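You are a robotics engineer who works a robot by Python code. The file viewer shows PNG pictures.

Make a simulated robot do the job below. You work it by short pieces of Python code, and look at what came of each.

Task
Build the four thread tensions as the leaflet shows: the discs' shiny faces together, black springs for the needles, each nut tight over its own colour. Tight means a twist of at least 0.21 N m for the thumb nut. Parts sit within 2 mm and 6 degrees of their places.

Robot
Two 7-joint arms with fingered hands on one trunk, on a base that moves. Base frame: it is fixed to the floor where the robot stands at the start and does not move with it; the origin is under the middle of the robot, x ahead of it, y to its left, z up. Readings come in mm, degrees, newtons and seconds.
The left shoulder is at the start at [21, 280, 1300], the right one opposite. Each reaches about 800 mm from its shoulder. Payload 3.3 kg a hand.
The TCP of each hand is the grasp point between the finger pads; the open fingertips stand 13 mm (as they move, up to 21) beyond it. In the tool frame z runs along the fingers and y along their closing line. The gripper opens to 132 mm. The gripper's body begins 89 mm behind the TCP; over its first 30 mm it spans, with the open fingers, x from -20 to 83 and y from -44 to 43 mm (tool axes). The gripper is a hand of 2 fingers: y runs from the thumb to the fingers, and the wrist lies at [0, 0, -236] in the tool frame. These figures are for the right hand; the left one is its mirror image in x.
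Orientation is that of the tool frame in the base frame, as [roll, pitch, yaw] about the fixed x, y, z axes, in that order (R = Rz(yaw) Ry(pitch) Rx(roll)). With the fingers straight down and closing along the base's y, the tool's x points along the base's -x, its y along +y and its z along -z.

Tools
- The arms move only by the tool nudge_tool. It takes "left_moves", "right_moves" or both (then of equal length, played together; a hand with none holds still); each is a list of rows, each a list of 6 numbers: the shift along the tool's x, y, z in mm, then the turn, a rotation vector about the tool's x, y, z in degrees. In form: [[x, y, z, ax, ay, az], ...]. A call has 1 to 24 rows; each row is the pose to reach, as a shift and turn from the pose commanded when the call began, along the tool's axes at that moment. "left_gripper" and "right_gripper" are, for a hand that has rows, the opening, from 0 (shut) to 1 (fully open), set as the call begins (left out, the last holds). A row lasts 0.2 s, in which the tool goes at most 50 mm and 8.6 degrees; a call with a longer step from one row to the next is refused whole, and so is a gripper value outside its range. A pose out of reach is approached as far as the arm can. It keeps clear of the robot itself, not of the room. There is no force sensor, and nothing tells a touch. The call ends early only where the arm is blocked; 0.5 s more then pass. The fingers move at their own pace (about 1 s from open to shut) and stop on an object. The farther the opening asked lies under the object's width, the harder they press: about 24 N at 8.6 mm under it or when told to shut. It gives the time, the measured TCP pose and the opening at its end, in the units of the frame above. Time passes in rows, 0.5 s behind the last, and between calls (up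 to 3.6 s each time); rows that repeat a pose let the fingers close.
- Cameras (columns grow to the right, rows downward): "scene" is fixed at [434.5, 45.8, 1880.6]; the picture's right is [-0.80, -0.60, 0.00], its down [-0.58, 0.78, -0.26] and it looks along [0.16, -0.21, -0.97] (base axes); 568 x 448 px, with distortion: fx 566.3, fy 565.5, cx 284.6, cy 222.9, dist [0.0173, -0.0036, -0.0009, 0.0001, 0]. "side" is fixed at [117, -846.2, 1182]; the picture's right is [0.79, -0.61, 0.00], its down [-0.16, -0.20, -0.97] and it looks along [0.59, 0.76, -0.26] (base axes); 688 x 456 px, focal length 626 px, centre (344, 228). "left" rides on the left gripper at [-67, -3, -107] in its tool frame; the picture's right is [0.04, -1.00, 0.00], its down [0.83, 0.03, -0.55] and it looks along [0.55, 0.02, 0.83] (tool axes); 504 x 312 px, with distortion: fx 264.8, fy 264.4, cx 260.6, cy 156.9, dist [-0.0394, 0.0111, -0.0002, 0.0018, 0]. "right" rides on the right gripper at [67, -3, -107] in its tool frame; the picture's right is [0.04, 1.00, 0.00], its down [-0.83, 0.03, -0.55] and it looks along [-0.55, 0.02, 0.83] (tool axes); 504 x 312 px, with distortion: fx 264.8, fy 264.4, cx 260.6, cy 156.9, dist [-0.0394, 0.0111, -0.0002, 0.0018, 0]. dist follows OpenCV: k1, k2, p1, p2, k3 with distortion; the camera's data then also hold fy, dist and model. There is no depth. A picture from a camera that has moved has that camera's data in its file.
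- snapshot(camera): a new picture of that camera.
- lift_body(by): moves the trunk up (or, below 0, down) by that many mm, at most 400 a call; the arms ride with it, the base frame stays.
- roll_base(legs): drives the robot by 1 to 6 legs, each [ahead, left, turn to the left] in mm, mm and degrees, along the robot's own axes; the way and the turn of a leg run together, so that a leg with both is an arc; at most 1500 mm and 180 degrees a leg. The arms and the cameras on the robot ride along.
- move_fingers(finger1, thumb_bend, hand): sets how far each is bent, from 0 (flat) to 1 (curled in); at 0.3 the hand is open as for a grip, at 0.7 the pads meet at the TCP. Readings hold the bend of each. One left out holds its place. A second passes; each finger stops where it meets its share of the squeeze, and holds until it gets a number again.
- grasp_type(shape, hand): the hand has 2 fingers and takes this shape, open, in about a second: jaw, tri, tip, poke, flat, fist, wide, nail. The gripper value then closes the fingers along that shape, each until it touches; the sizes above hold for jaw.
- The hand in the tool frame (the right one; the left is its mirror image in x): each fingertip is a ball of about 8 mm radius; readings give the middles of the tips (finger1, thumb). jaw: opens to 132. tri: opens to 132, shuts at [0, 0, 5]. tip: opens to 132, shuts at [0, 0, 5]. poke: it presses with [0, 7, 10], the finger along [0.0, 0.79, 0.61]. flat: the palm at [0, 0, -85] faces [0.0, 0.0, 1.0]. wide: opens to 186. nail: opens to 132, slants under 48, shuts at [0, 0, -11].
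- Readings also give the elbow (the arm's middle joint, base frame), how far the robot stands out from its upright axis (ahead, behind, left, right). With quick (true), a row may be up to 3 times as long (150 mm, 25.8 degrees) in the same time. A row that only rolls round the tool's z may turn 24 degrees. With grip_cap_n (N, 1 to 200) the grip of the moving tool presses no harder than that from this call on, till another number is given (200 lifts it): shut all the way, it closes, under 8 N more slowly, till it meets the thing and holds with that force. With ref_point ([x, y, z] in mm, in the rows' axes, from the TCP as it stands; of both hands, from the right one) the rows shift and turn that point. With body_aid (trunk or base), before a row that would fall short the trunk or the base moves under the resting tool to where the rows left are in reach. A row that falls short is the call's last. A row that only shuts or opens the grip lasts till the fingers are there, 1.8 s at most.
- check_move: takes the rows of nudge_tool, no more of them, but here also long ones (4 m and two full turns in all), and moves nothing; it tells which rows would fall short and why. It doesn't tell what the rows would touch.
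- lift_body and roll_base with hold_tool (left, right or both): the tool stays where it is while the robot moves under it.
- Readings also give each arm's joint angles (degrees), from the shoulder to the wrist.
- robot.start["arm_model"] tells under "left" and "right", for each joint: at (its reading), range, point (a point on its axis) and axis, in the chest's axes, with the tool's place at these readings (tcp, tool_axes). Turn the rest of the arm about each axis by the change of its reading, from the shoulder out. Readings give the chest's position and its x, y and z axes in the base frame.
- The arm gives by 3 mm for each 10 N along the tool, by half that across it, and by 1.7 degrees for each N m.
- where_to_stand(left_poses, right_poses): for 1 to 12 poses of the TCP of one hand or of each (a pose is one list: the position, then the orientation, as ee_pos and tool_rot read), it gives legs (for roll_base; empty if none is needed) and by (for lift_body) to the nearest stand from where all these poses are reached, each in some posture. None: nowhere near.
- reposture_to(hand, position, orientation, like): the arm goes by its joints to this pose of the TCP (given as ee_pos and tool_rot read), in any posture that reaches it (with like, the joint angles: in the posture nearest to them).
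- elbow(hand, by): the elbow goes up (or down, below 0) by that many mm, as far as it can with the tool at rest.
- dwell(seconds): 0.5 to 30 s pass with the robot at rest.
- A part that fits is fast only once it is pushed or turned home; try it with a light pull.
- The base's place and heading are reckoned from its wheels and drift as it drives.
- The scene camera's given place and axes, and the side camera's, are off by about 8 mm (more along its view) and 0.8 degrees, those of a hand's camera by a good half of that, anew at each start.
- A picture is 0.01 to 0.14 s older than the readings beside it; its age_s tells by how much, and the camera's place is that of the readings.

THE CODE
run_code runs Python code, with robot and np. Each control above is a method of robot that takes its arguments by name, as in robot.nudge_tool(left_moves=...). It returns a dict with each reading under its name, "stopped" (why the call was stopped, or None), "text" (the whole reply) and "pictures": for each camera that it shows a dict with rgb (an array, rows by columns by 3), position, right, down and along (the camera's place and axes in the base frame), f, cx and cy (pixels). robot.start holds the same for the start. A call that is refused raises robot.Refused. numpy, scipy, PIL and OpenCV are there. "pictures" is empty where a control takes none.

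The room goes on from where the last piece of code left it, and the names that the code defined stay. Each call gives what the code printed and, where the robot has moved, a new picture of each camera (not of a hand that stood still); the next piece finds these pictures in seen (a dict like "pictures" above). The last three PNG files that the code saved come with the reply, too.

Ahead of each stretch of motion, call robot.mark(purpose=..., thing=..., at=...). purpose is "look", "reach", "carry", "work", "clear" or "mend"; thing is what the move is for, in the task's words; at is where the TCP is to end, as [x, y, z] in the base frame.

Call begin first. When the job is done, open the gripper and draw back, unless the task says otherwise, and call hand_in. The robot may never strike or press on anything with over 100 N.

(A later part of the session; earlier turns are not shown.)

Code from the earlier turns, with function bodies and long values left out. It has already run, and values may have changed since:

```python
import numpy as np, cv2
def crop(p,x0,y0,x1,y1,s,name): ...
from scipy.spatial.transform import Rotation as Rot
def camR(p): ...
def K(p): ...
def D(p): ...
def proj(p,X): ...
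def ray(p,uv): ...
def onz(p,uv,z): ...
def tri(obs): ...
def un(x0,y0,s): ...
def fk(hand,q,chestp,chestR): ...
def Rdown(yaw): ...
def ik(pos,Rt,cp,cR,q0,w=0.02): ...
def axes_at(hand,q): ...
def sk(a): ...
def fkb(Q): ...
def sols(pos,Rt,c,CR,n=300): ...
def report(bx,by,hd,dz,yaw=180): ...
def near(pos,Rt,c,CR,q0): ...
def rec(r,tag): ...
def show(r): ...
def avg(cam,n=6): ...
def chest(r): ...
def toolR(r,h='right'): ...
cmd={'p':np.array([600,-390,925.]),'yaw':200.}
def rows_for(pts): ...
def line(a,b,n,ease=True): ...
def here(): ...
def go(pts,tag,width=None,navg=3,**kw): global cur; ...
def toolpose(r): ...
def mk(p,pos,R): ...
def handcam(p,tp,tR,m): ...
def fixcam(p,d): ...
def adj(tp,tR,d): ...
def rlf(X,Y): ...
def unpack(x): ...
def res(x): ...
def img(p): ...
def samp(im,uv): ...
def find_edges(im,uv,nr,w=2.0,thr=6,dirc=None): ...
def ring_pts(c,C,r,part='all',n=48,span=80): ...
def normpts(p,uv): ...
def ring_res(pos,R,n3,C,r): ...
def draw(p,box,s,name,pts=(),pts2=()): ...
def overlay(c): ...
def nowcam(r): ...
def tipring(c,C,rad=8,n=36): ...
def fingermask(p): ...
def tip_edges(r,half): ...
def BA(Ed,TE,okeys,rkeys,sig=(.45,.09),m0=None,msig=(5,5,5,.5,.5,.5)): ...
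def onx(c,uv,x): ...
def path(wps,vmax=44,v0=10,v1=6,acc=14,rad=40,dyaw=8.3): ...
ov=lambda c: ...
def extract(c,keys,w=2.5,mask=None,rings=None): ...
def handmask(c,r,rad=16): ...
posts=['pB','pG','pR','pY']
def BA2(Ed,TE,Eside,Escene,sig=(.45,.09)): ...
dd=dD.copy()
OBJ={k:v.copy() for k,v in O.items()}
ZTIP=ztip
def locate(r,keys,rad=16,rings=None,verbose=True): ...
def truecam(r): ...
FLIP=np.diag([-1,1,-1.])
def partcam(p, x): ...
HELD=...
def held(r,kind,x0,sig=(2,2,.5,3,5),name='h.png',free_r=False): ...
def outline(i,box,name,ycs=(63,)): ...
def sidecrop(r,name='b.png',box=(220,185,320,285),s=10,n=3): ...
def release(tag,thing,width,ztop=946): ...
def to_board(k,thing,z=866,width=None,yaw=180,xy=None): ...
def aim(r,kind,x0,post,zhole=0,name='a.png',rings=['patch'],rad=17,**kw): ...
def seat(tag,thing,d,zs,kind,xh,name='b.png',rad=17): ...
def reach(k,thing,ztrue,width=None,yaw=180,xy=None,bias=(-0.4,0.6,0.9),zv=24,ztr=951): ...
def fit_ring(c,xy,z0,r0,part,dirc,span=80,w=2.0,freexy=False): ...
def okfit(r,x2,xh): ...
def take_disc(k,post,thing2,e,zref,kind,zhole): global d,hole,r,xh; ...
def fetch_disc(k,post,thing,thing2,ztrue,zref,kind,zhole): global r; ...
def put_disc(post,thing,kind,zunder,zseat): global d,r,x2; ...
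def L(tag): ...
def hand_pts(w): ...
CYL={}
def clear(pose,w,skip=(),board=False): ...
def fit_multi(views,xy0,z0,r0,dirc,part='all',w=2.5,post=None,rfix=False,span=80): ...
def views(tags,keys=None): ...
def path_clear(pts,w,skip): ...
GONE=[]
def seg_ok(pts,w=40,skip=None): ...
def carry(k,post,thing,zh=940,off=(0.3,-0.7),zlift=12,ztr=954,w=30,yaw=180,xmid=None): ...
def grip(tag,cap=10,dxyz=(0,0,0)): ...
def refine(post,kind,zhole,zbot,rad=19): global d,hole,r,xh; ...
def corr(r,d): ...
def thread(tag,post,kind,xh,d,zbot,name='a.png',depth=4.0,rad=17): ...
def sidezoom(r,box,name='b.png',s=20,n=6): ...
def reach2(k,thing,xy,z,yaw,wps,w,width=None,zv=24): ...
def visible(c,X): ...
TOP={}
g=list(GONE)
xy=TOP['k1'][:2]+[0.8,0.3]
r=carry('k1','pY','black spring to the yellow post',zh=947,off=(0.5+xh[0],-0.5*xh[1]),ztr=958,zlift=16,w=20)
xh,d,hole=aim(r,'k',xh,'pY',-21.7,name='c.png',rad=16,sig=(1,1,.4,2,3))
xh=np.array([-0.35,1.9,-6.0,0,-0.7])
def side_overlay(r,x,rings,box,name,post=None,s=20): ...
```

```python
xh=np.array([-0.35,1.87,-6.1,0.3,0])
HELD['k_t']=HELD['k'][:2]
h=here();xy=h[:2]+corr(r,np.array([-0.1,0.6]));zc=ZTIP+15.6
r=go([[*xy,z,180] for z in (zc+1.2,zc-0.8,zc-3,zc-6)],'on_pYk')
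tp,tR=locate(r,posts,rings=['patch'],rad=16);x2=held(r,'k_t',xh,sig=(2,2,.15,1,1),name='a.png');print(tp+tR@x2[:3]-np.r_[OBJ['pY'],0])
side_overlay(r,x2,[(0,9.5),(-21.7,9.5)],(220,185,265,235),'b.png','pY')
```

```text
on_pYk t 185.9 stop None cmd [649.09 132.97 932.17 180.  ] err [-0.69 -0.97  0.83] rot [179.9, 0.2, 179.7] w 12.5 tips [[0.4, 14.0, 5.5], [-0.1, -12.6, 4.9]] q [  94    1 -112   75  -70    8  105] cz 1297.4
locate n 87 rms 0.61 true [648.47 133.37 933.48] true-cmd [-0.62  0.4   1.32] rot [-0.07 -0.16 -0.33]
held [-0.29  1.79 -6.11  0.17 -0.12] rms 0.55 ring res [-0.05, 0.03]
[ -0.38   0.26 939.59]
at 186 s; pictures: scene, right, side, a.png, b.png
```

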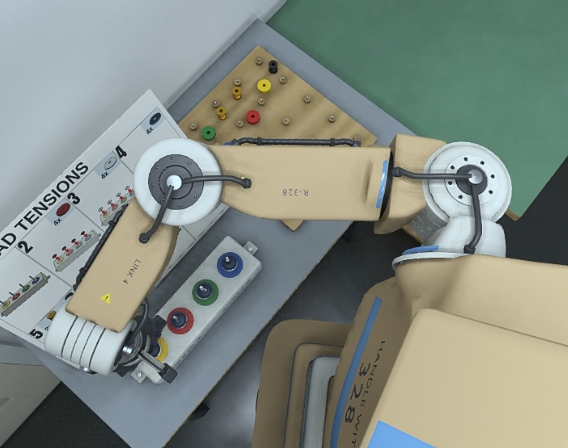

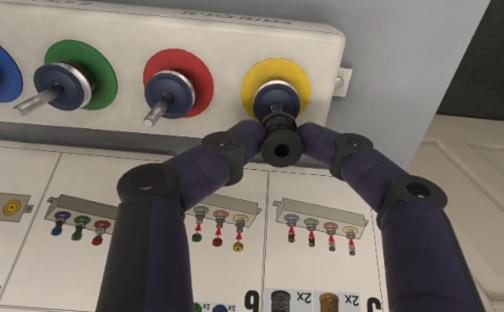

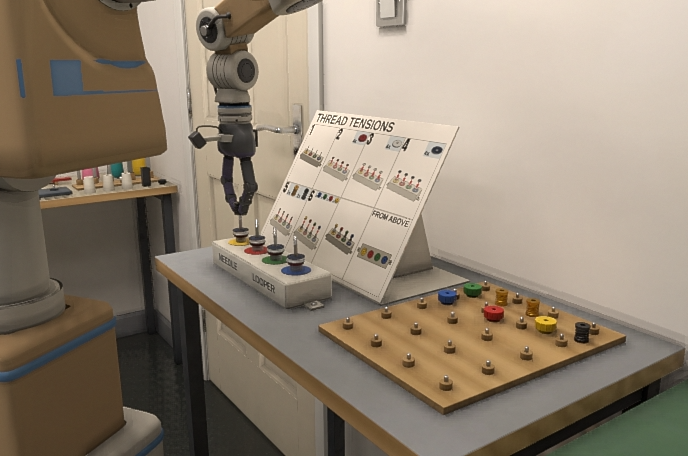

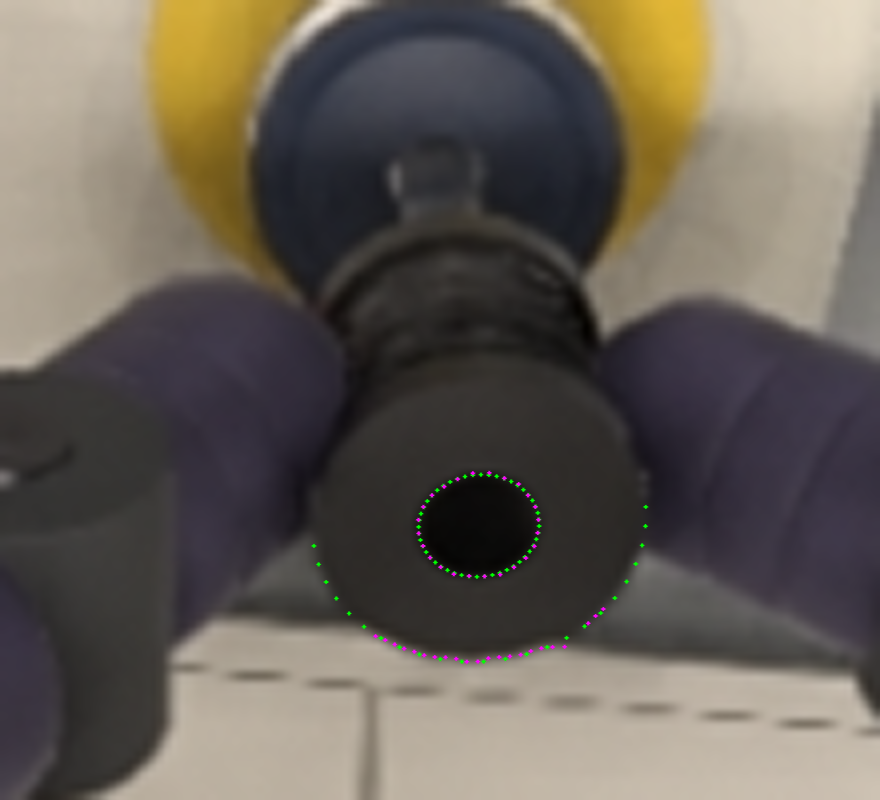

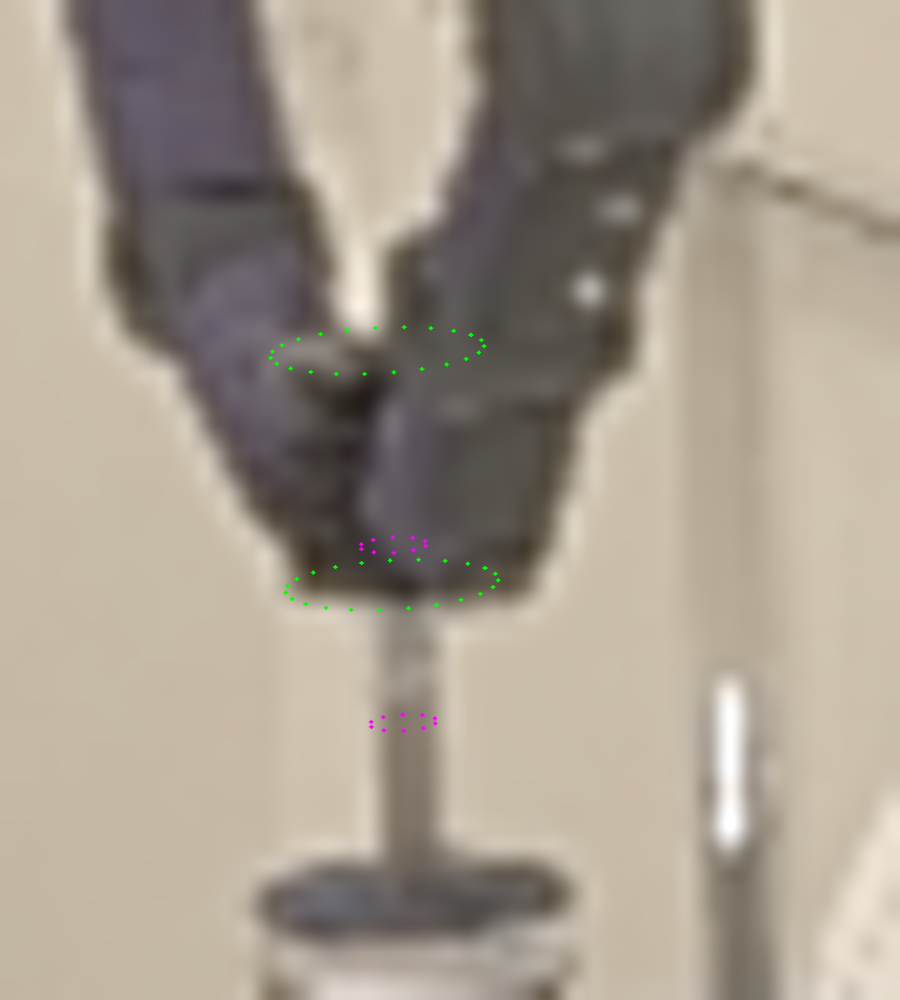

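```python
def seat_spring(post,thing,xh,d):
    global r
    h=here();xy=h[:2]+d;zs=889.0+21.7+xh[2]-0.2;robot.mark(purpose='carry',thing=thing,at=[*xy,zs]);L_=h[2]-zs
    r=go([[*xy,h[2]-L_*f_,h[3]] for f_ in (0.2,0.48,0.76,0.93,1)],'seat_k'+post)
    tp,tR=locate(r,posts,rings=['patch'],rad=16);print('spring top about',tp[2]-xh[2])
    crop(r['pictures']['right'],222,85,332,185,7,'c.png')
    assert tp[2]-cmd['p'][2]<2.5
    r=release('rel_k'+post,thing,30)
    crop(r['pictures']['right'],130,30,420,150,5,'a.png')
seat_spring('pY','black spring on the yellow post',x2,np.array([0.2,-0.1]))
GONE.append('k0')
xy=TOP['k0'][:2]+[0.3,0.3]
r=reach2('k0','second black spring',xy,848,150,[[645,-105,955,176],[xy[0]-10,xy[1]+12,914,150]],30,zv=30)
xh=held(r,'k',[0,0,-4,0,0],sig=(2,2,1.5,.3,.3),name='b.png')
```

```text
seat_kpY t 187.3 stop None cmd [649.29 132.87 904.39 180.  ] err [ 1.41 -0.47 -0.19] rot [179.9, 0.2, 179.7] w 12.5 tips [[0.4, 14.0, 5.5], [-0.1, -12.6, 4.9]] q [  91    0 -114   72  -67    7  104] cz 1293.1
locate n 69 rms 0.63 true [649.36 133.04 905.16] true-cmd [0.07 0.16 0.77] rot [-0.02 -0.19 -0.38]
spring top about 911.2686742735117
rel_kpY t 189.3 stop None cmd [649.29 132.87 946.   180.  ] err [ 0.21  0.93 -0.6 ] rot [179.9, 0.2, 179.7] w 29.5 tips [[-0.2, 23.1, 6.0], [0.1, -23.7, 5.6]] q [  96    2 -112   76  -70   10  106] cz 1299.8
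clearance (9.1, 'pY', (np.float64(649.0), np.float64(107.0), np.float64(947.0), np.float64(180.0)))
at_k0 t 194.4 stop None cmd [ 828.9 -445.6  848.   150. ] err [-1.5  0.2 -0.4] rot [-180.0, 0.0, 150.0] w 29.5 tips [[-0.2, 23.1, 6.0], [0.1, -23.7, 5.6]] q [  73   65 -120   40  -51   28   47] cz 1302.5
held [-0.6  -0.57 -4.72 -0.08  0.16] rms 0.32 ring res [-0.07, 0.01, -0.05]
at 194 s; pictures: scene, right, side, c.png, a.png, b.png
```

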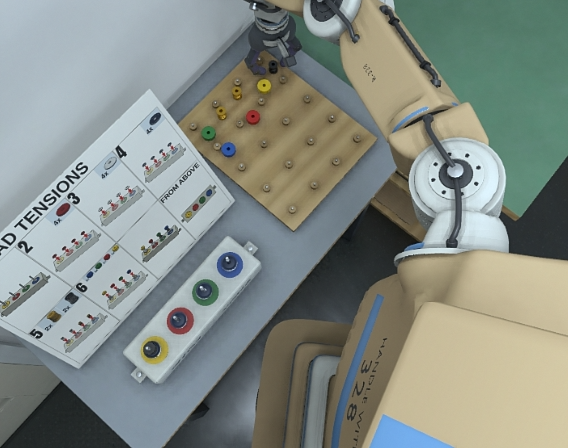

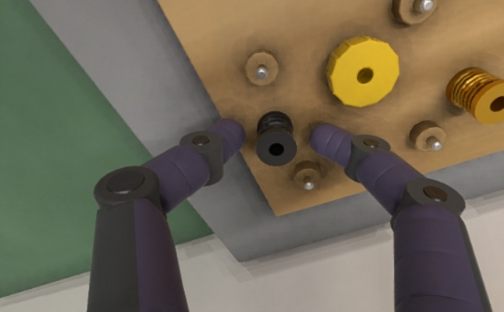

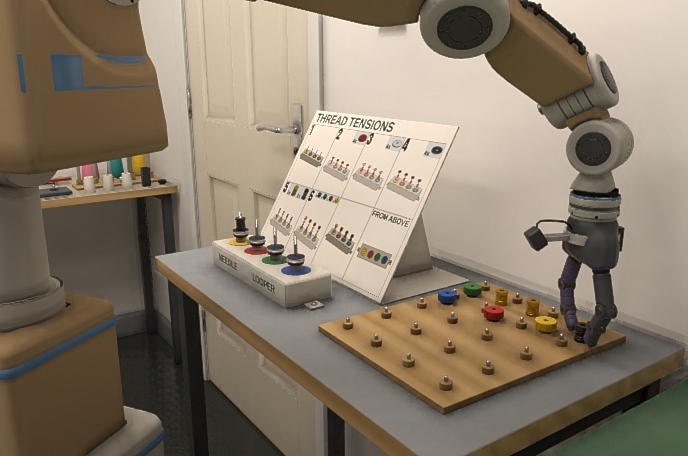

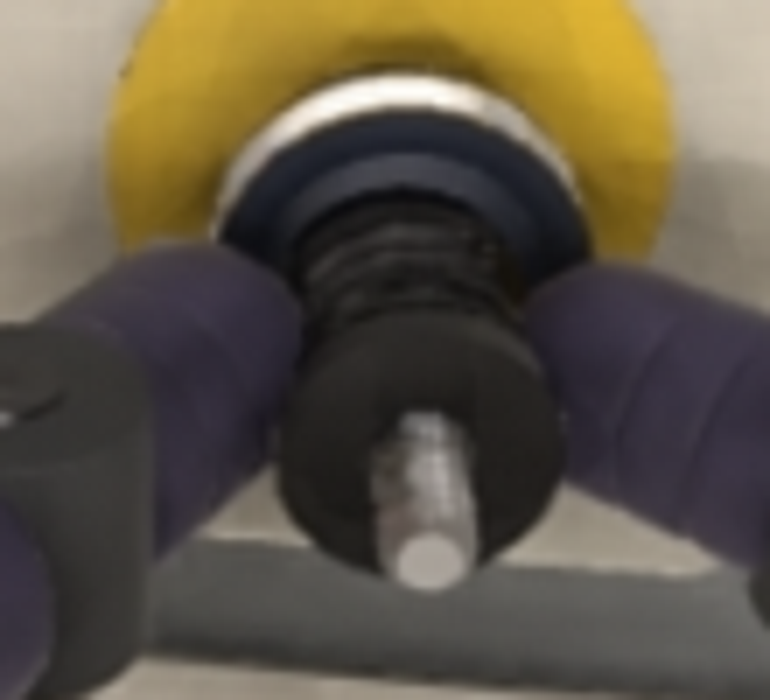

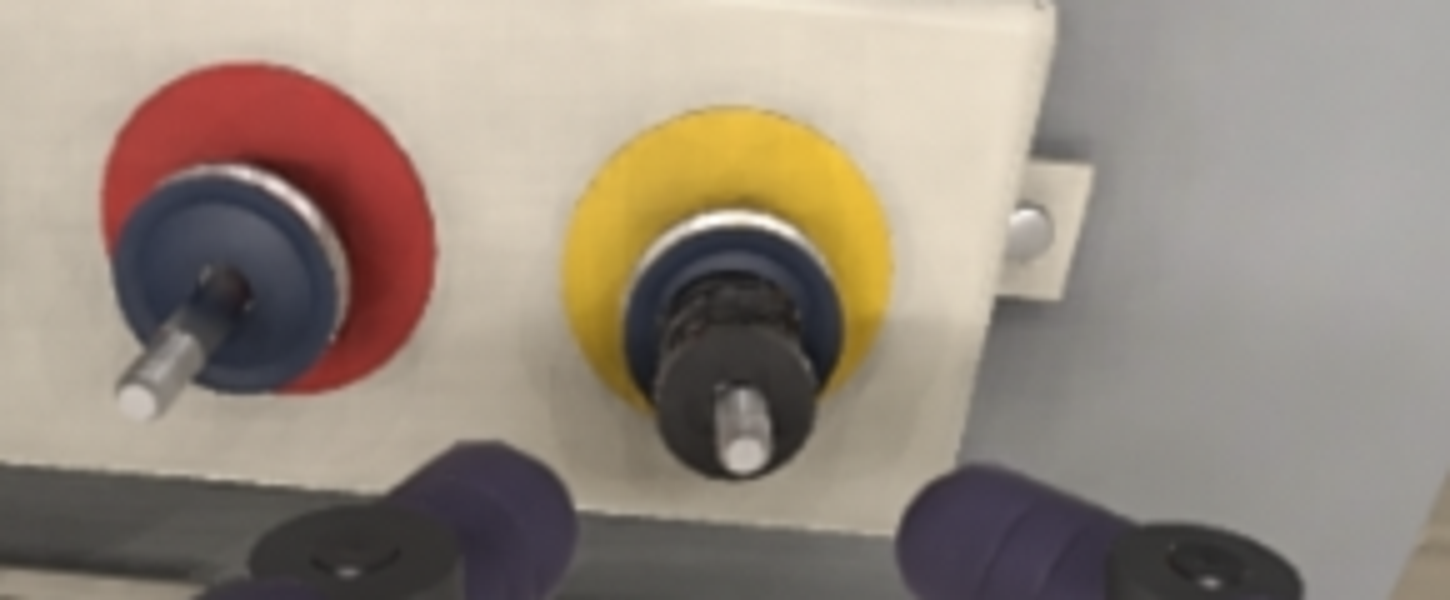

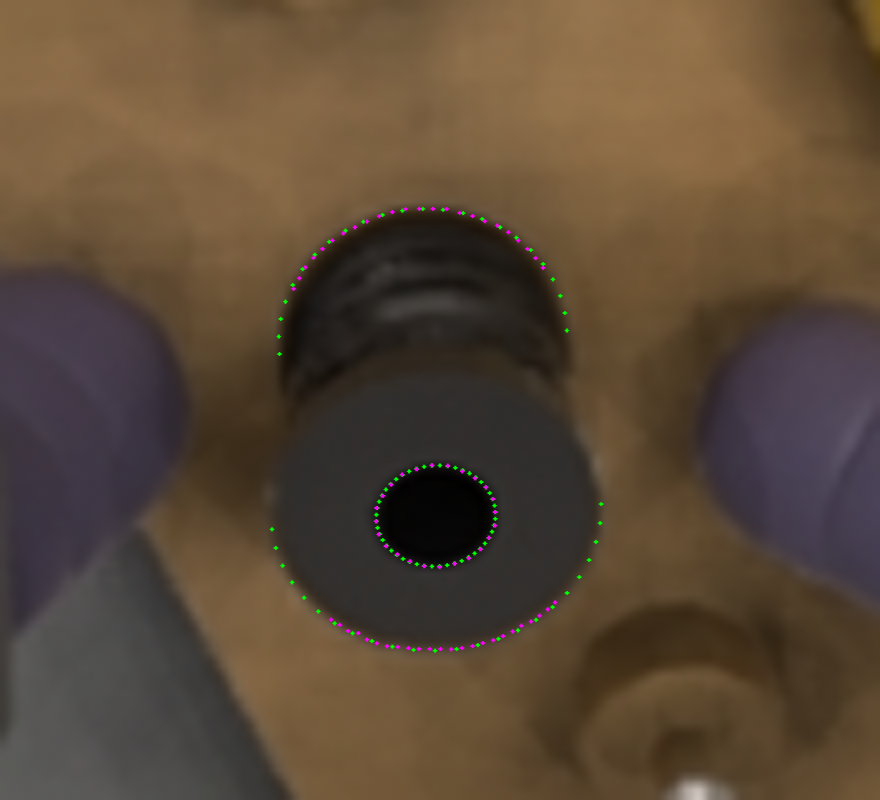

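```python
def toolshift(dx,dy,dz=0): return Rdown(cmd['yaw'])@np.array([dx,dy,0])+[0,0,dz]
def take_spring(k,kind,post,thing,xh0):
    global r,xh,d,hole
    r=grip('grip_'+k,cap=10,dxyz=toolshift(0.7*xh0[0],0.6*xh0[1]))
    xg=held(r,kind,xh0*[0.3,0.3,1,0,0],sig=(2,2,.5,3,3),name='b.png')
    assert 10<r['right_width']<21 and abs(xg[0])<2.5 and abs(xg[4])<5
    r=carry(k,post,thing,zh=ZTIP+21.7+xg[2]+6,off=(0.4+xg[0],-xg[1]-0.3),ztr=960,zlift=16,w=20)
    xh,d,hole=aim(r,kind+'_t',xg,post,-21.7,name='c.png',rad=16,sig=(1,1,.15,.7,.7))
    side_overlay(r,xh,[(0,9.5),(-21.7,9.5)],SB[post],'a.png',post)
SB={'pY':(220,185,265,235),'pR':(235,190,280,240),'pG':(255,198,300,248),'pB':(275,206,320,256)}
take_spring('k0','k','pR','black spring to the red post',np.array([-0.85,-0.57,-4.3,0,0]))
```

```text
grip_k0 t 195.7 stop None cmd [ 829.24 -446.19  848.    150.  ] err [-0.84 -0.11  0.9 ] rot [-180.0, -0.1, 150.0] w 15.2 tips [[0.7, 14.8, 5.4], [0.0, -14.2, 4.1]] q [  73   65 -121   40  -51   28   47] cz 1302.5
held [-0.26  0.79 -5.42  1.03  0.31] rms 0.47 ring res [-0.04, 0.03, -0.06]
clearance (11.9, 'peg0', (np.float64(829.0), np.float64(-446.0), np.float64(849.0), np.float64(150.0)))
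hov_pR_k0 t 200.4 stop None cmd [645.46  67.87 944.85 180.  ] err [-0.76 -0.87  0.95] rot [179.9, 0.0, 179.8] w 14.1 tips [[0.0, 15.3, 5.0], [-0.1, -15.0, 5.5]] q [  98   14 -113   97  -68    4  112] cz 1299.4
locate n 103 rms 0.60 true [644.05  67.94 945.44] true-cmd [-1.41  0.08  0.59] rot [ 0.1  -0.01 -0.13]
held [-0.83  1.11 -5.4   1.07  1.09] rms 0.31 ring res [-0.07, -0.01]
hole [644.47  68.67 929.15] correction [0.85 0.29]
at 200 s; pictures: scene, right, side, b.png, c.png, a.png
```

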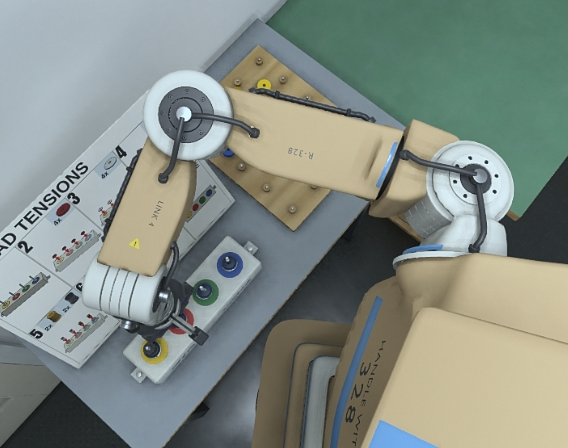

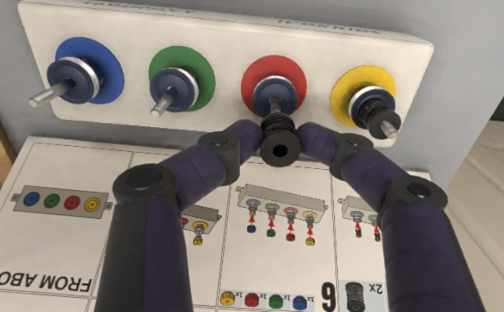

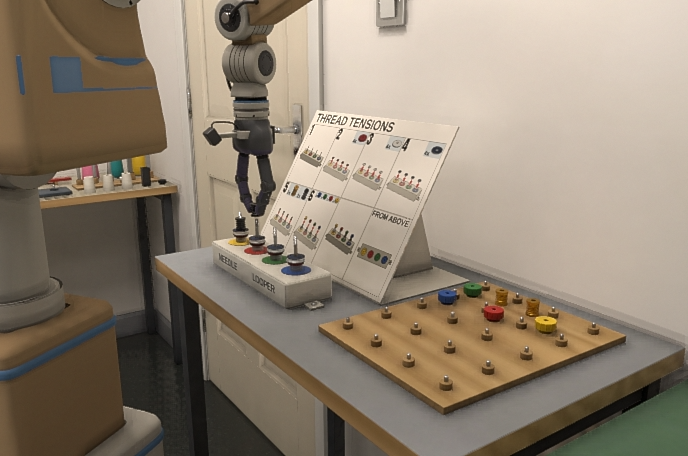

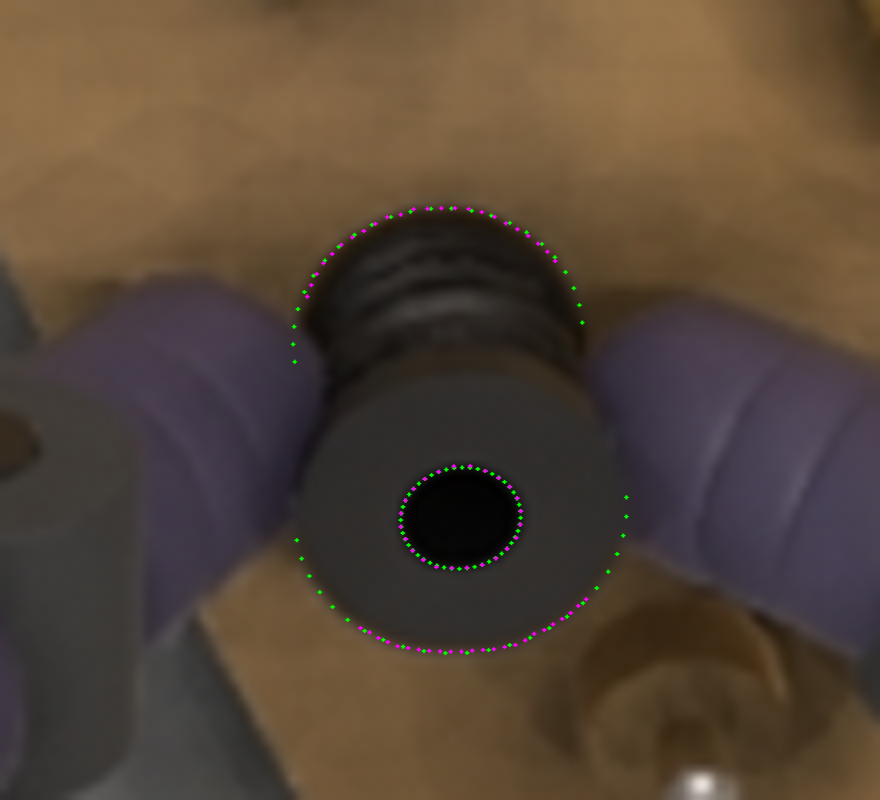

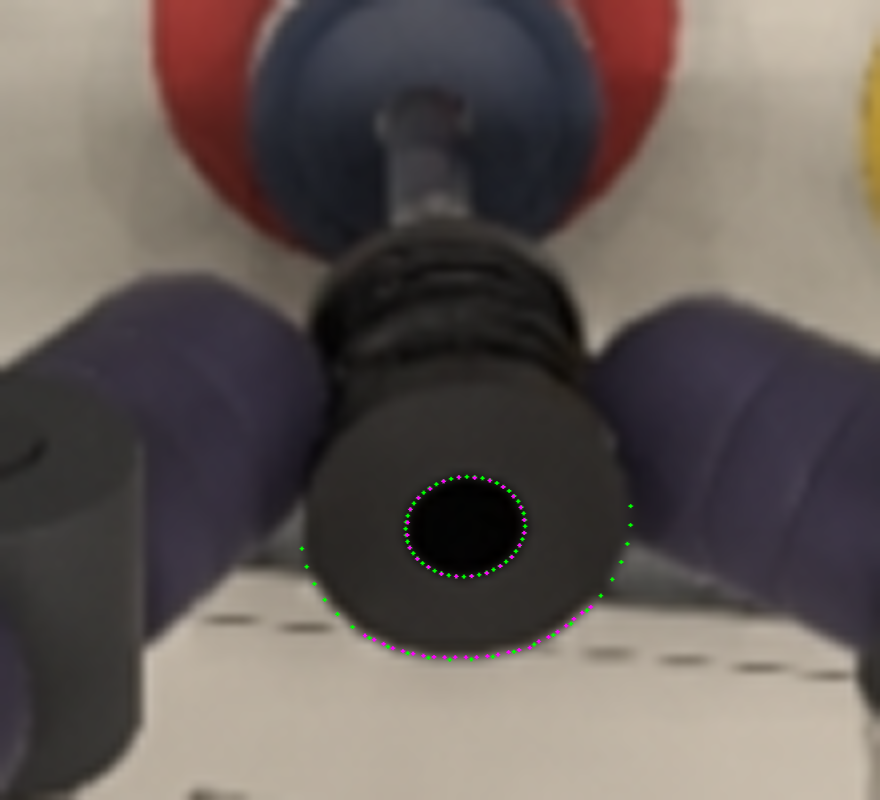

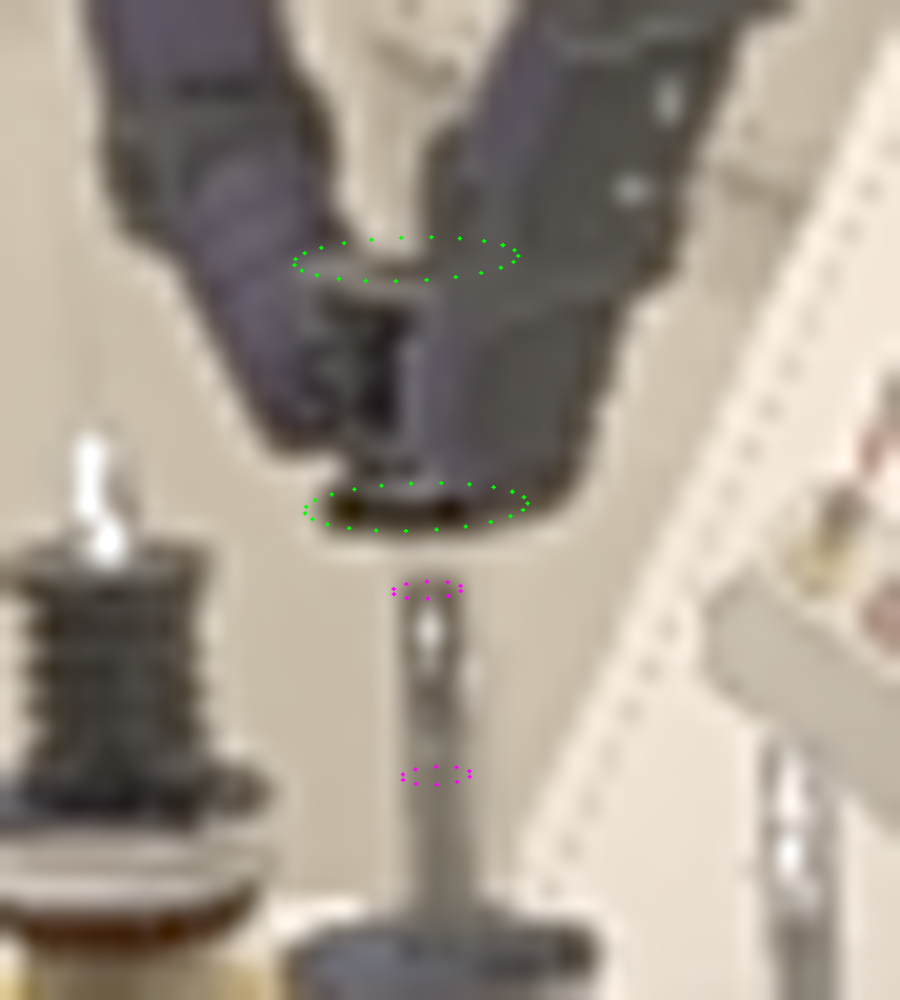

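```python
def thread_spring(post,kind,xh,d):
    global r
    h=here();xy=h[:2]+corr(r,d);zc=ZTIP+21.7+xh[2]
    r=go([[*xy,z,180] for z in (zc+3,zc+1,zc-0.8,zc-3,zc-6) if z<h[2]],'on_'+post+'k')
    tp,tR=locate(r,posts,rings=['patch'],rad=16);x2=held(r,kind+'_t',xh,sig=(2,2,.15,1,1),name='b.png');o=(tp+tR@x2[:3])[:2]-OBJ[post];print('off',o,'shift',x2-xh)
    assert np.abs(x2-xh)[:2].max()<0.9 and tp[2]-cmd['p'][2]<2.0
    return x2,-0.5*o
xh=np.array([-1.35,1.11,-4.5,1.0,0.5])
x2,d=thread_spring('pR','k',xh,np.array([0.3,0.29]))
seat_spring('pR','black spring on the red post',x2,d)
GONE.append('g0')
HELD['g']=[(0,9.41,'far',45,None,0),(0,3.40,'all',80,(1,1,.3),0),(-21.7,9.45,'near',60,(0,0.3,1),0)];HELD['g_t']=HELD['g'][:2]
xy=TOP['g0'][:2]+[0.8,0.2]
r=reach2('g0','first brass spring',xy,847.7,145,[[645,-105,955,176],[xy[0]-16,xy[1]+6,916,146]],30,zv=30)
xh=held(r,'g',[0,0,-4,0,0],sig=(2,2,1,.3,.3),name='b.png')
```

```text
on_pRk t 201.7 stop None cmd [645.24  68.23 933.77 180.  ] err [-0.14 -0.53 -0.17] rot [179.9, 0.0, 179.8] w 14.1 tips [[0.0, 15.3, 5.0], [-0.1, -15.0, 5.5]] q [  96   13 -114   95  -67    3  111] cz 1299.4
locate n 98 rms 0.49 true [645.18  68.17 933.97] true-cmd [-0.05 -0.06  0.21] rot [ 0.06 -0.03 -0.09]
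held [-1.42  1.19 -4.5   0.71  0.58] rms 0.51 ring res [-0.04, -0.0]
off [1.28 0.39] shift [-0.07  0.08  0.   -0.29  0.08]
seat_kpR t 203.2 stop None cmd [644.6   68.03 906.   180.  ] err [-0.2  -1.83  1.  ] rot [179.9, 0.0, 179.8] w 14.2 tips [[0.0, 15.3, 5.0], [-0.1, -15.0, 5.5]] q [  92   13 -115   93  -65    1  110] cz 1299.4
locate n 85 rms 0.55 true [644.26  67.54 906.79] true-cmd [-0.34 -0.5   0.79] rot [ 0.09  0.01 -0.1 ]
spring top about 911.2919221936577
rel_kpR t 205.3 stop None cmd [644.6   68.03 946.   180.  ] err [-0.6  -1.03  0.7 ] rot [179.8, 0.0, 179.8] w 29.4 tips [[-0.3, 23.1, 5.2], [-0.8, -23.0, 6.0]] q [  97   14 -112   97  -69    4  112] cz 1299.4
clearance (7.9, 'nY', (np.float64(851.0), np.float64(-353.0), np.float64(848.0), np.float64(145.0)))
at_g0 t 209.7 stop None cmd [ 850.67 -353.28  847.7   145.  ] err [-0.67  0.28 -1.7 ] rot [-179.9, 0.0, 145.0] w 29.4 tips [[-0.3, 23.1, 5.2], [-0.8, -23.0, 6.0]] q [  79   58 -123   49  -52   21   65] cz 1303.7
held [-0.12  0.29 -6.15 -0.15  0.05] rms 0.39 ring res [0.0, 0.03, 0.0]
at 210 s; pictures: scene, right, side, c.png, a.png, b.png
```

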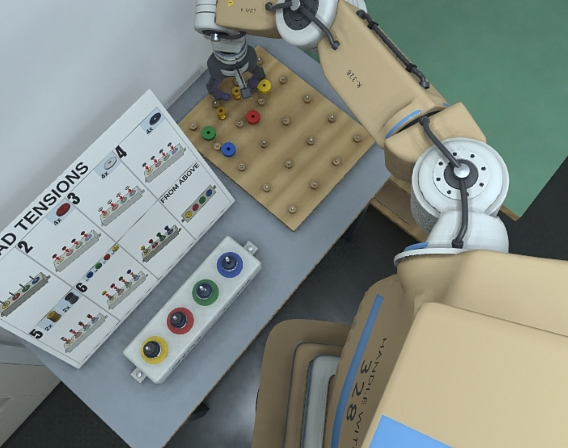

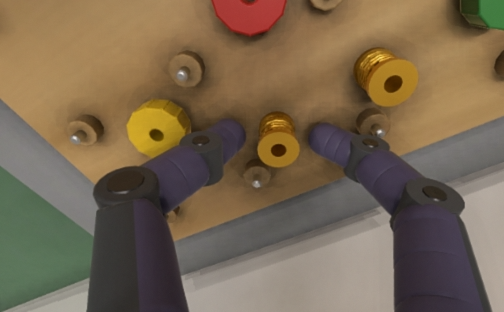

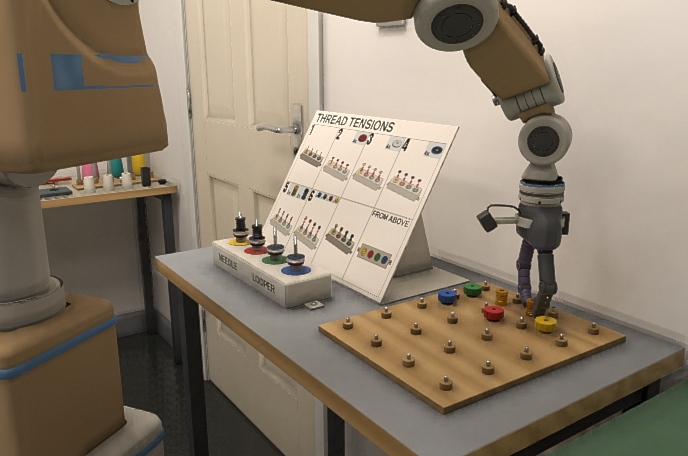

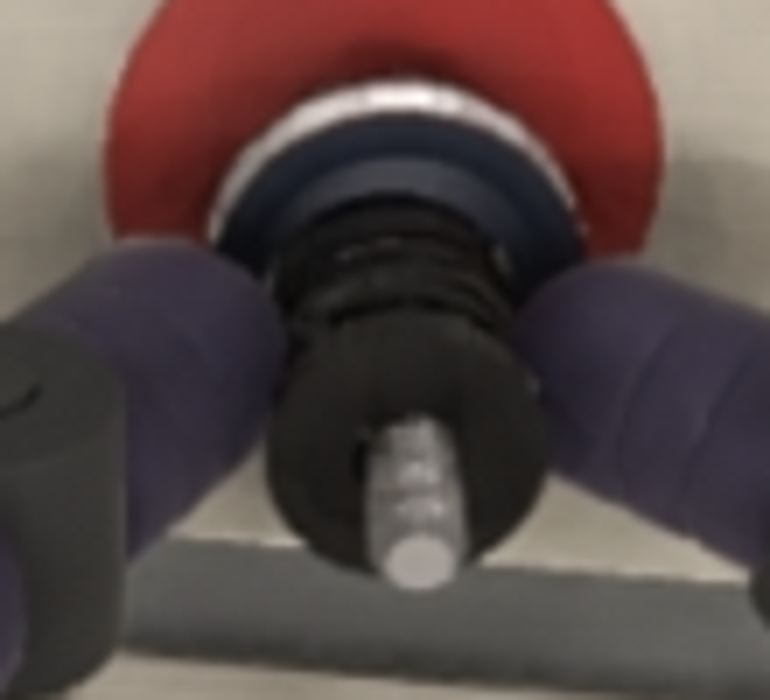

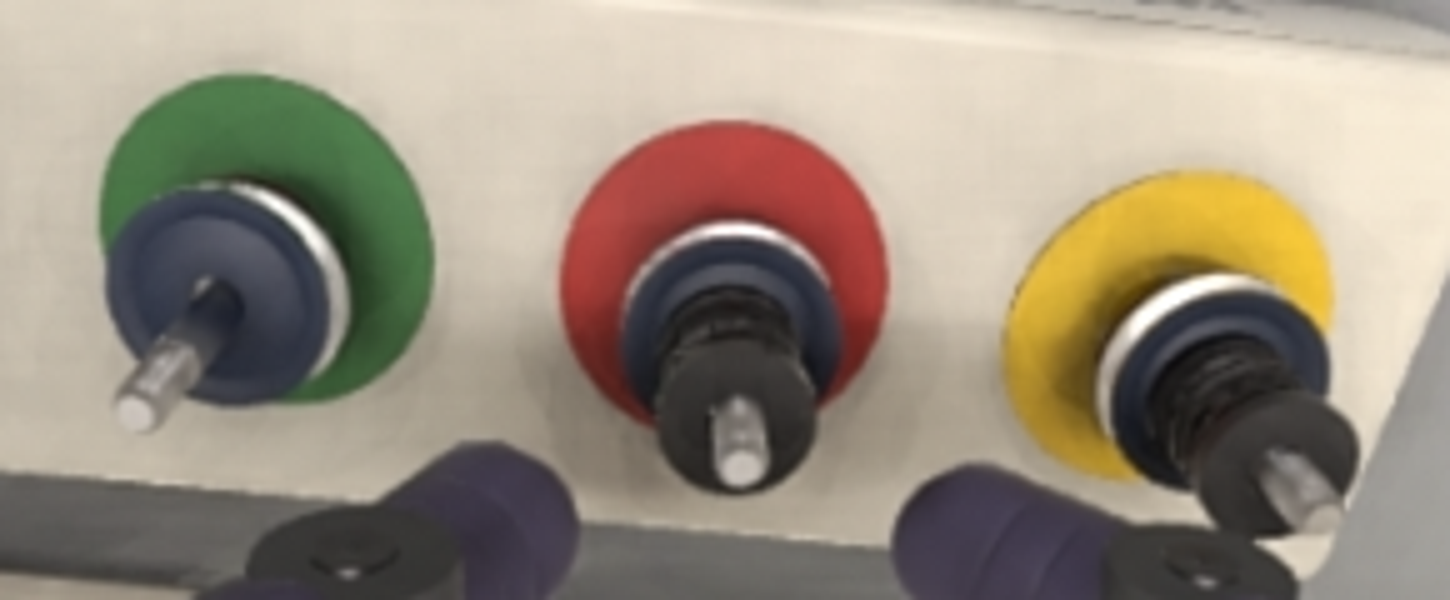

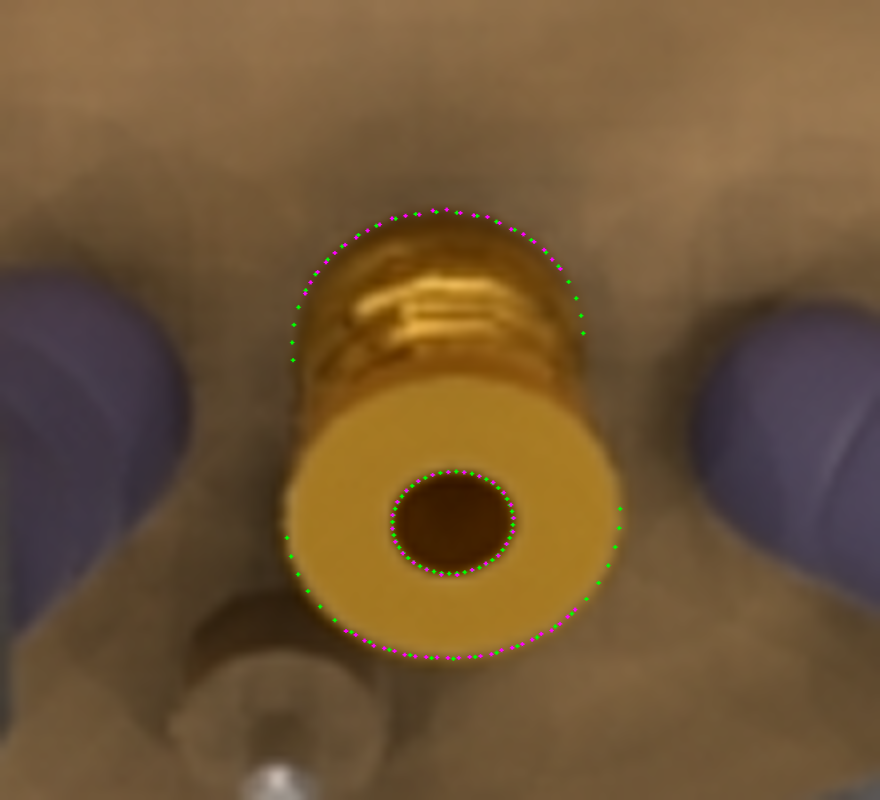

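```python
take_spring('g0','g','pG','brass spring to the green post',xh)
```

```text
grip_g0 t 210.9 stop None cmd [ 850.84 -353.19  847.7   145.  ] err [-1.04  0.19 -2.  ] rot [-179.9, -0.1, 145.0] w 14.9 tips [[-0.4, 14.5, 5.6], [0.6, -15.4, 4.2]] q [  79   58 -123   49  -52   22   65] cz 1303.7
held [-0.6   0.28 -7.02  0.63  0.16] rms 0.65 ring res [0.0, 0.05, -0.04]
clearance (12.0, 'pin4', (np.float64(851.0), np.float64(-353.0), np.float64(849.0), np.float64(145.0)))
hov_pG_g0 t 214.8 stop None cmd [641.25   2.52 943.24 180.  ] err [-0.55  2.98 -0.54] rot [-179.9, -0.2, 179.9] w 14.3 tips [[-0.4, 14.5, 5.6], [0.6, -15.4, 4.2]] q [  96   26 -111  111  -71   -2  114] cz 1299.9
locate n 99 rms 0.72 true [640.32   4.91 942.88] true-cmd [-0.93  2.39 -0.36] rot [-0.17  0.2  -0.31]
held [-0.61  0.54 -7.02  0.85  0.8 ] rms 0.42 ring res [-0.03, 0.06]
hole [640.58   5.09 928.2 ] correction [ 0.87 -1.98]
at 215 s; pictures: scene, right, side, b.png, c.png, a.png
```

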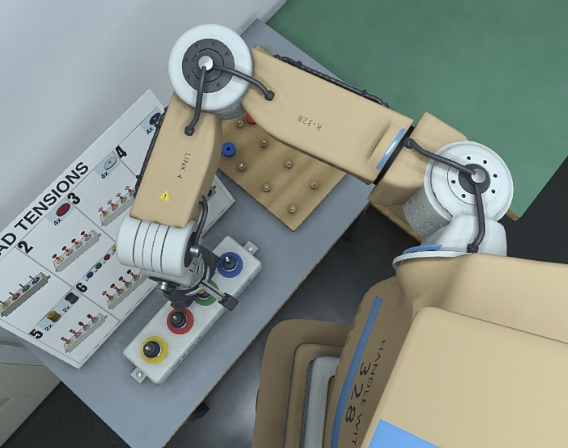

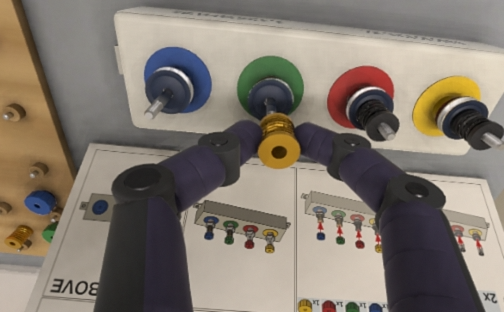

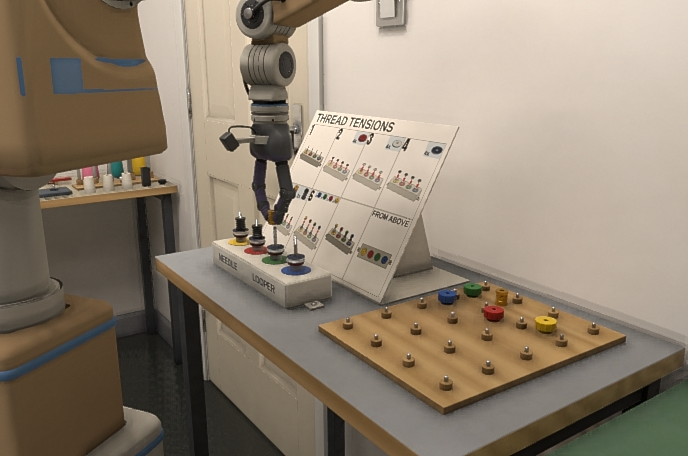

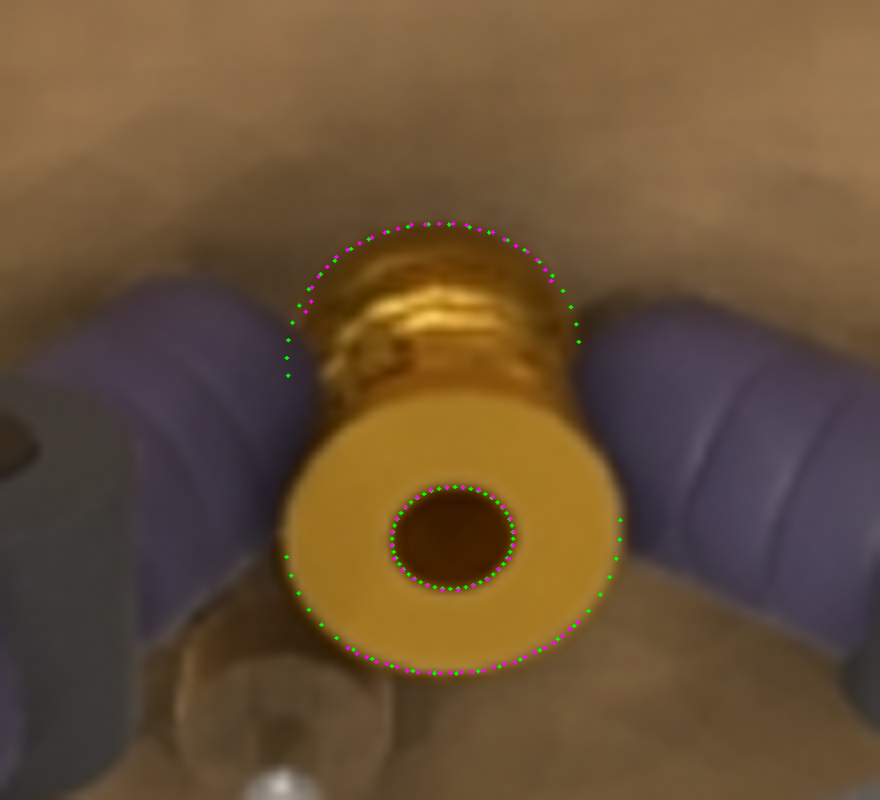

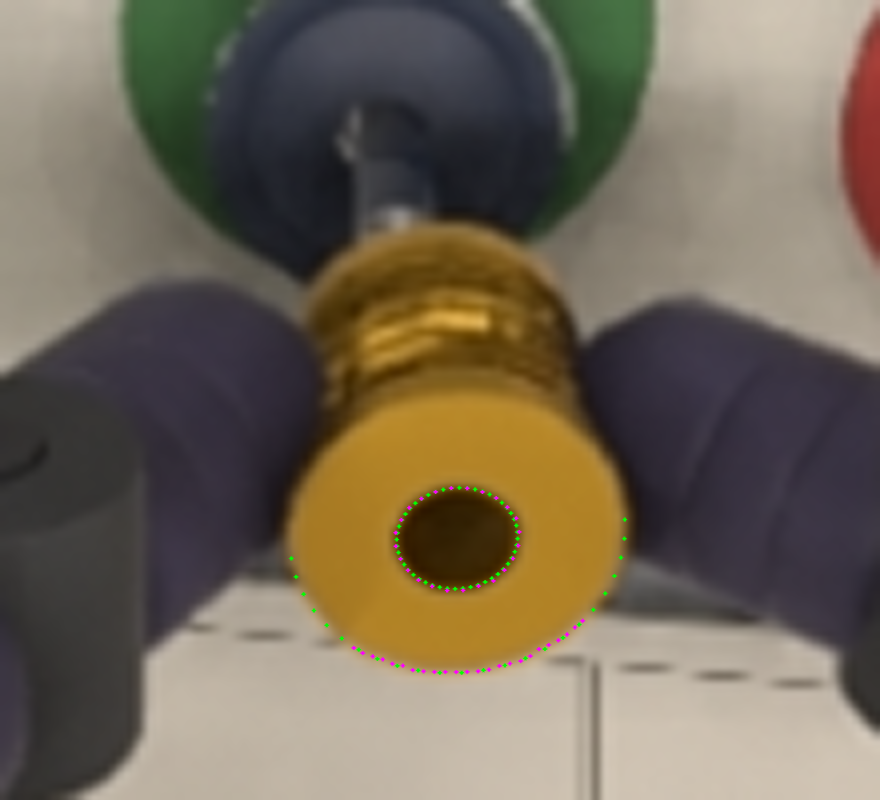

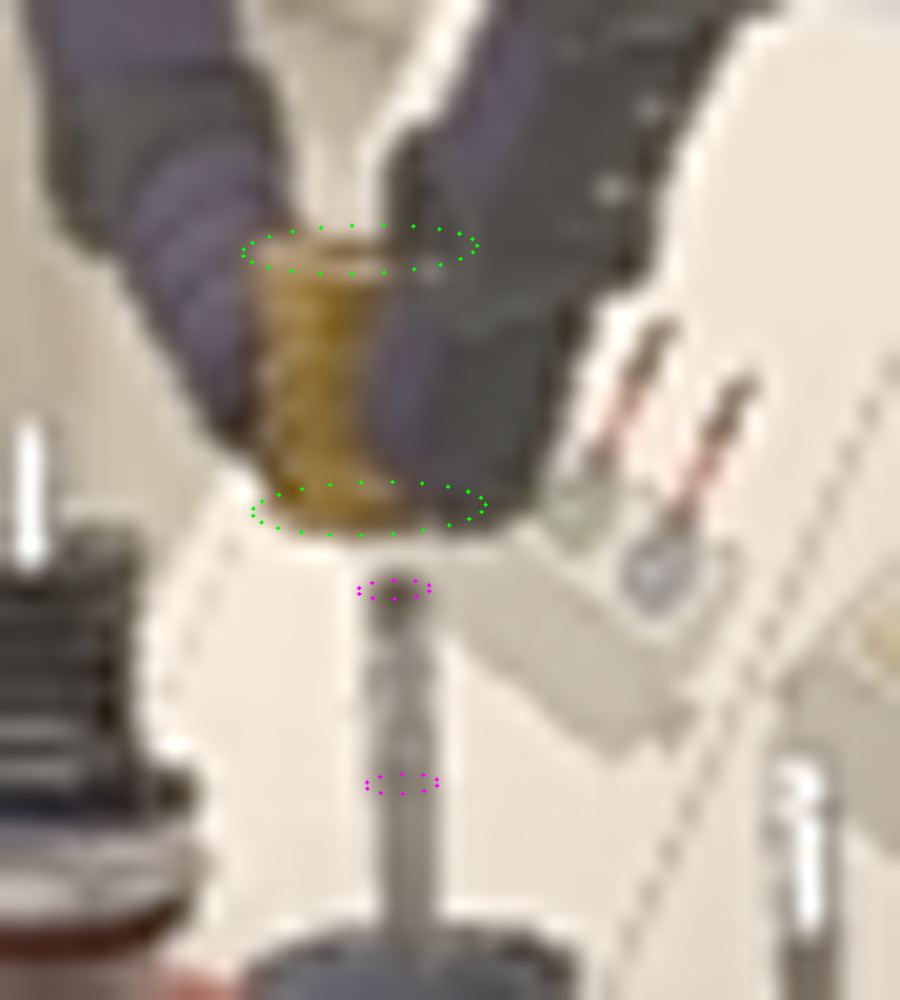

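```python
def corr(r,d):
    b=r['true'][0][:2]-r['cmd'][:2];return d+b-(np.clip(0.35*b,-0.45,0.45)+[-0.15,-0.03])+[0.2,0]
def refine_spring(post,kind):
    global r,xh,d,hole
    h=here();xy=h[:2]+corr(r,d);z=ZTIP+21.7+xh[2]+2.5
    r=go([[*xy,0.5*(h[2]+z),180],[*xy,z,180]],'fine_'+post+kind,navg=4)
    xh,d,hole=aim(r,kind+'_t',xh,post,-21.7,name=None,rad=16,sig=(1,1,.15,.5,.5))
xh[3:]=[0.7,0.3]
refine_spring('pG','g')
assert np.linalg.norm(d)<1.5
x2,d=thread_spring('pG','g',xh,d)
seat_spring('pG','brass spring on the green post',x2,d)
GONE.append('g1')
xy=TOP['g1'][:2]+[0.8,0.1]
r=reach2('g1','second brass spring',xy,848.3,140,[[645,-105,955,176],[790,-300,930,148],[xy[0]-8,xy[1]-2,905,140]],30,zv=28)
xh=held(r,'g',[0,0,-4,0,0],sig=(2,2,1,.3,.3),name='b.png')
```

```text
fine_pGg t 215.6 stop None cmd [641.87   2.51 939.74 180.  ] err [ 0.03  0.99 -1.74] rot [-179.9, -0.2, 179.9] w 14.3 tips [[-0.4, 14.5, 5.6], [0.6, -15.4, 4.2]] q [  96   26 -111  110  -71   -2  113] cz 1299.9
locate n 102 rms 0.69 true [641.71   2.82 938.99] true-cmd [-0.16  0.31 -0.75] rot [-0.16  0.18 -0.31]
held [-0.61  0.55 -7.03  0.76  0.57] rms 0.58 ring res [-0.02, 0.07]
hole [642.06   3.04 924.32] correction [-0.6   0.07]
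on_pGk t 216.7 stop None cmd [641.51   2.81 931.23 180.  ] err [-0.21  0.39 -0.63] rot [-179.9, -0.2, 179.9] w 14.3 tips [[-0.4, 14.5, 5.6], [0.6, -15.4, 4.2]] q [  94   26 -111  110  -70   -3  113] cz 1299.9
locate n 96 rms 0.63 true [640.9    3.52 931.12] true-cmd [-0.62  0.71 -0.11] rot [-0.21  0.22 -0.28]
held [-0.61  0.57 -7.06  0.02  0.77] rms 0.64 ring res [0.01, 0.07]
off [0.09 1.  ] shift [-0.    0.02 -0.03 -0.74  0.2 ]
seat_kpG t 218.0 stop None cmd [641.47   2.31 903.44 180.  ] err [-1.77  1.29  0.46] rot [-179.9, -0.2, 179.9] w 14.4 tips [[-0.4, 14.5, 5.6], [0.6, -15.4, 4.2]] q [  90   25 -114  106  -67   -6  110] cz 1304.3
locate n 78 rms 0.56 true [640.22   2.71 904.  ] true-cmd [-1.26  0.4   0.56] rot [-0.07  0.22 -0.24]
spring top about 911.0641374140375
rel_kpG t 220.0 stop None cmd [641.47   2.31 946.   180.  ] err [ 1.23 -0.11 -1.6 ] rot [-180.0, -0.2, 179.9] w 31.0 tips [[-0.6, 22.4, 4.7], [-0.4, -22.7, 3.8]] q [  95   26 -111  111  -71   -2  113] cz 1304.2
clearance (10.1, 'pG', (np.float64(642.0), np.float64(-21.0), np.float64(948.0), np.float64(179.0)))
at_g1 t 224.3 stop None cmd [ 847.89 -299.86  848.3   140.  ] err [ 0.31 -0.14 -0.3 ] rot [-179.9, 0.0, 140.1] w 31.0 tips [[-0.6, 22.4, 4.7], [-0.4, -22.7, 3.8]] q [  80   56 -119   55  -54   15   76] cz 1305.7
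held [ 0.17  0.55 -5.44 -0.12  0.  ] rms 0.32 ring res [-0.0, 0.03, -0.0]
at 224 s; pictures: scene, right, side, c.png, a.png, b.png
```

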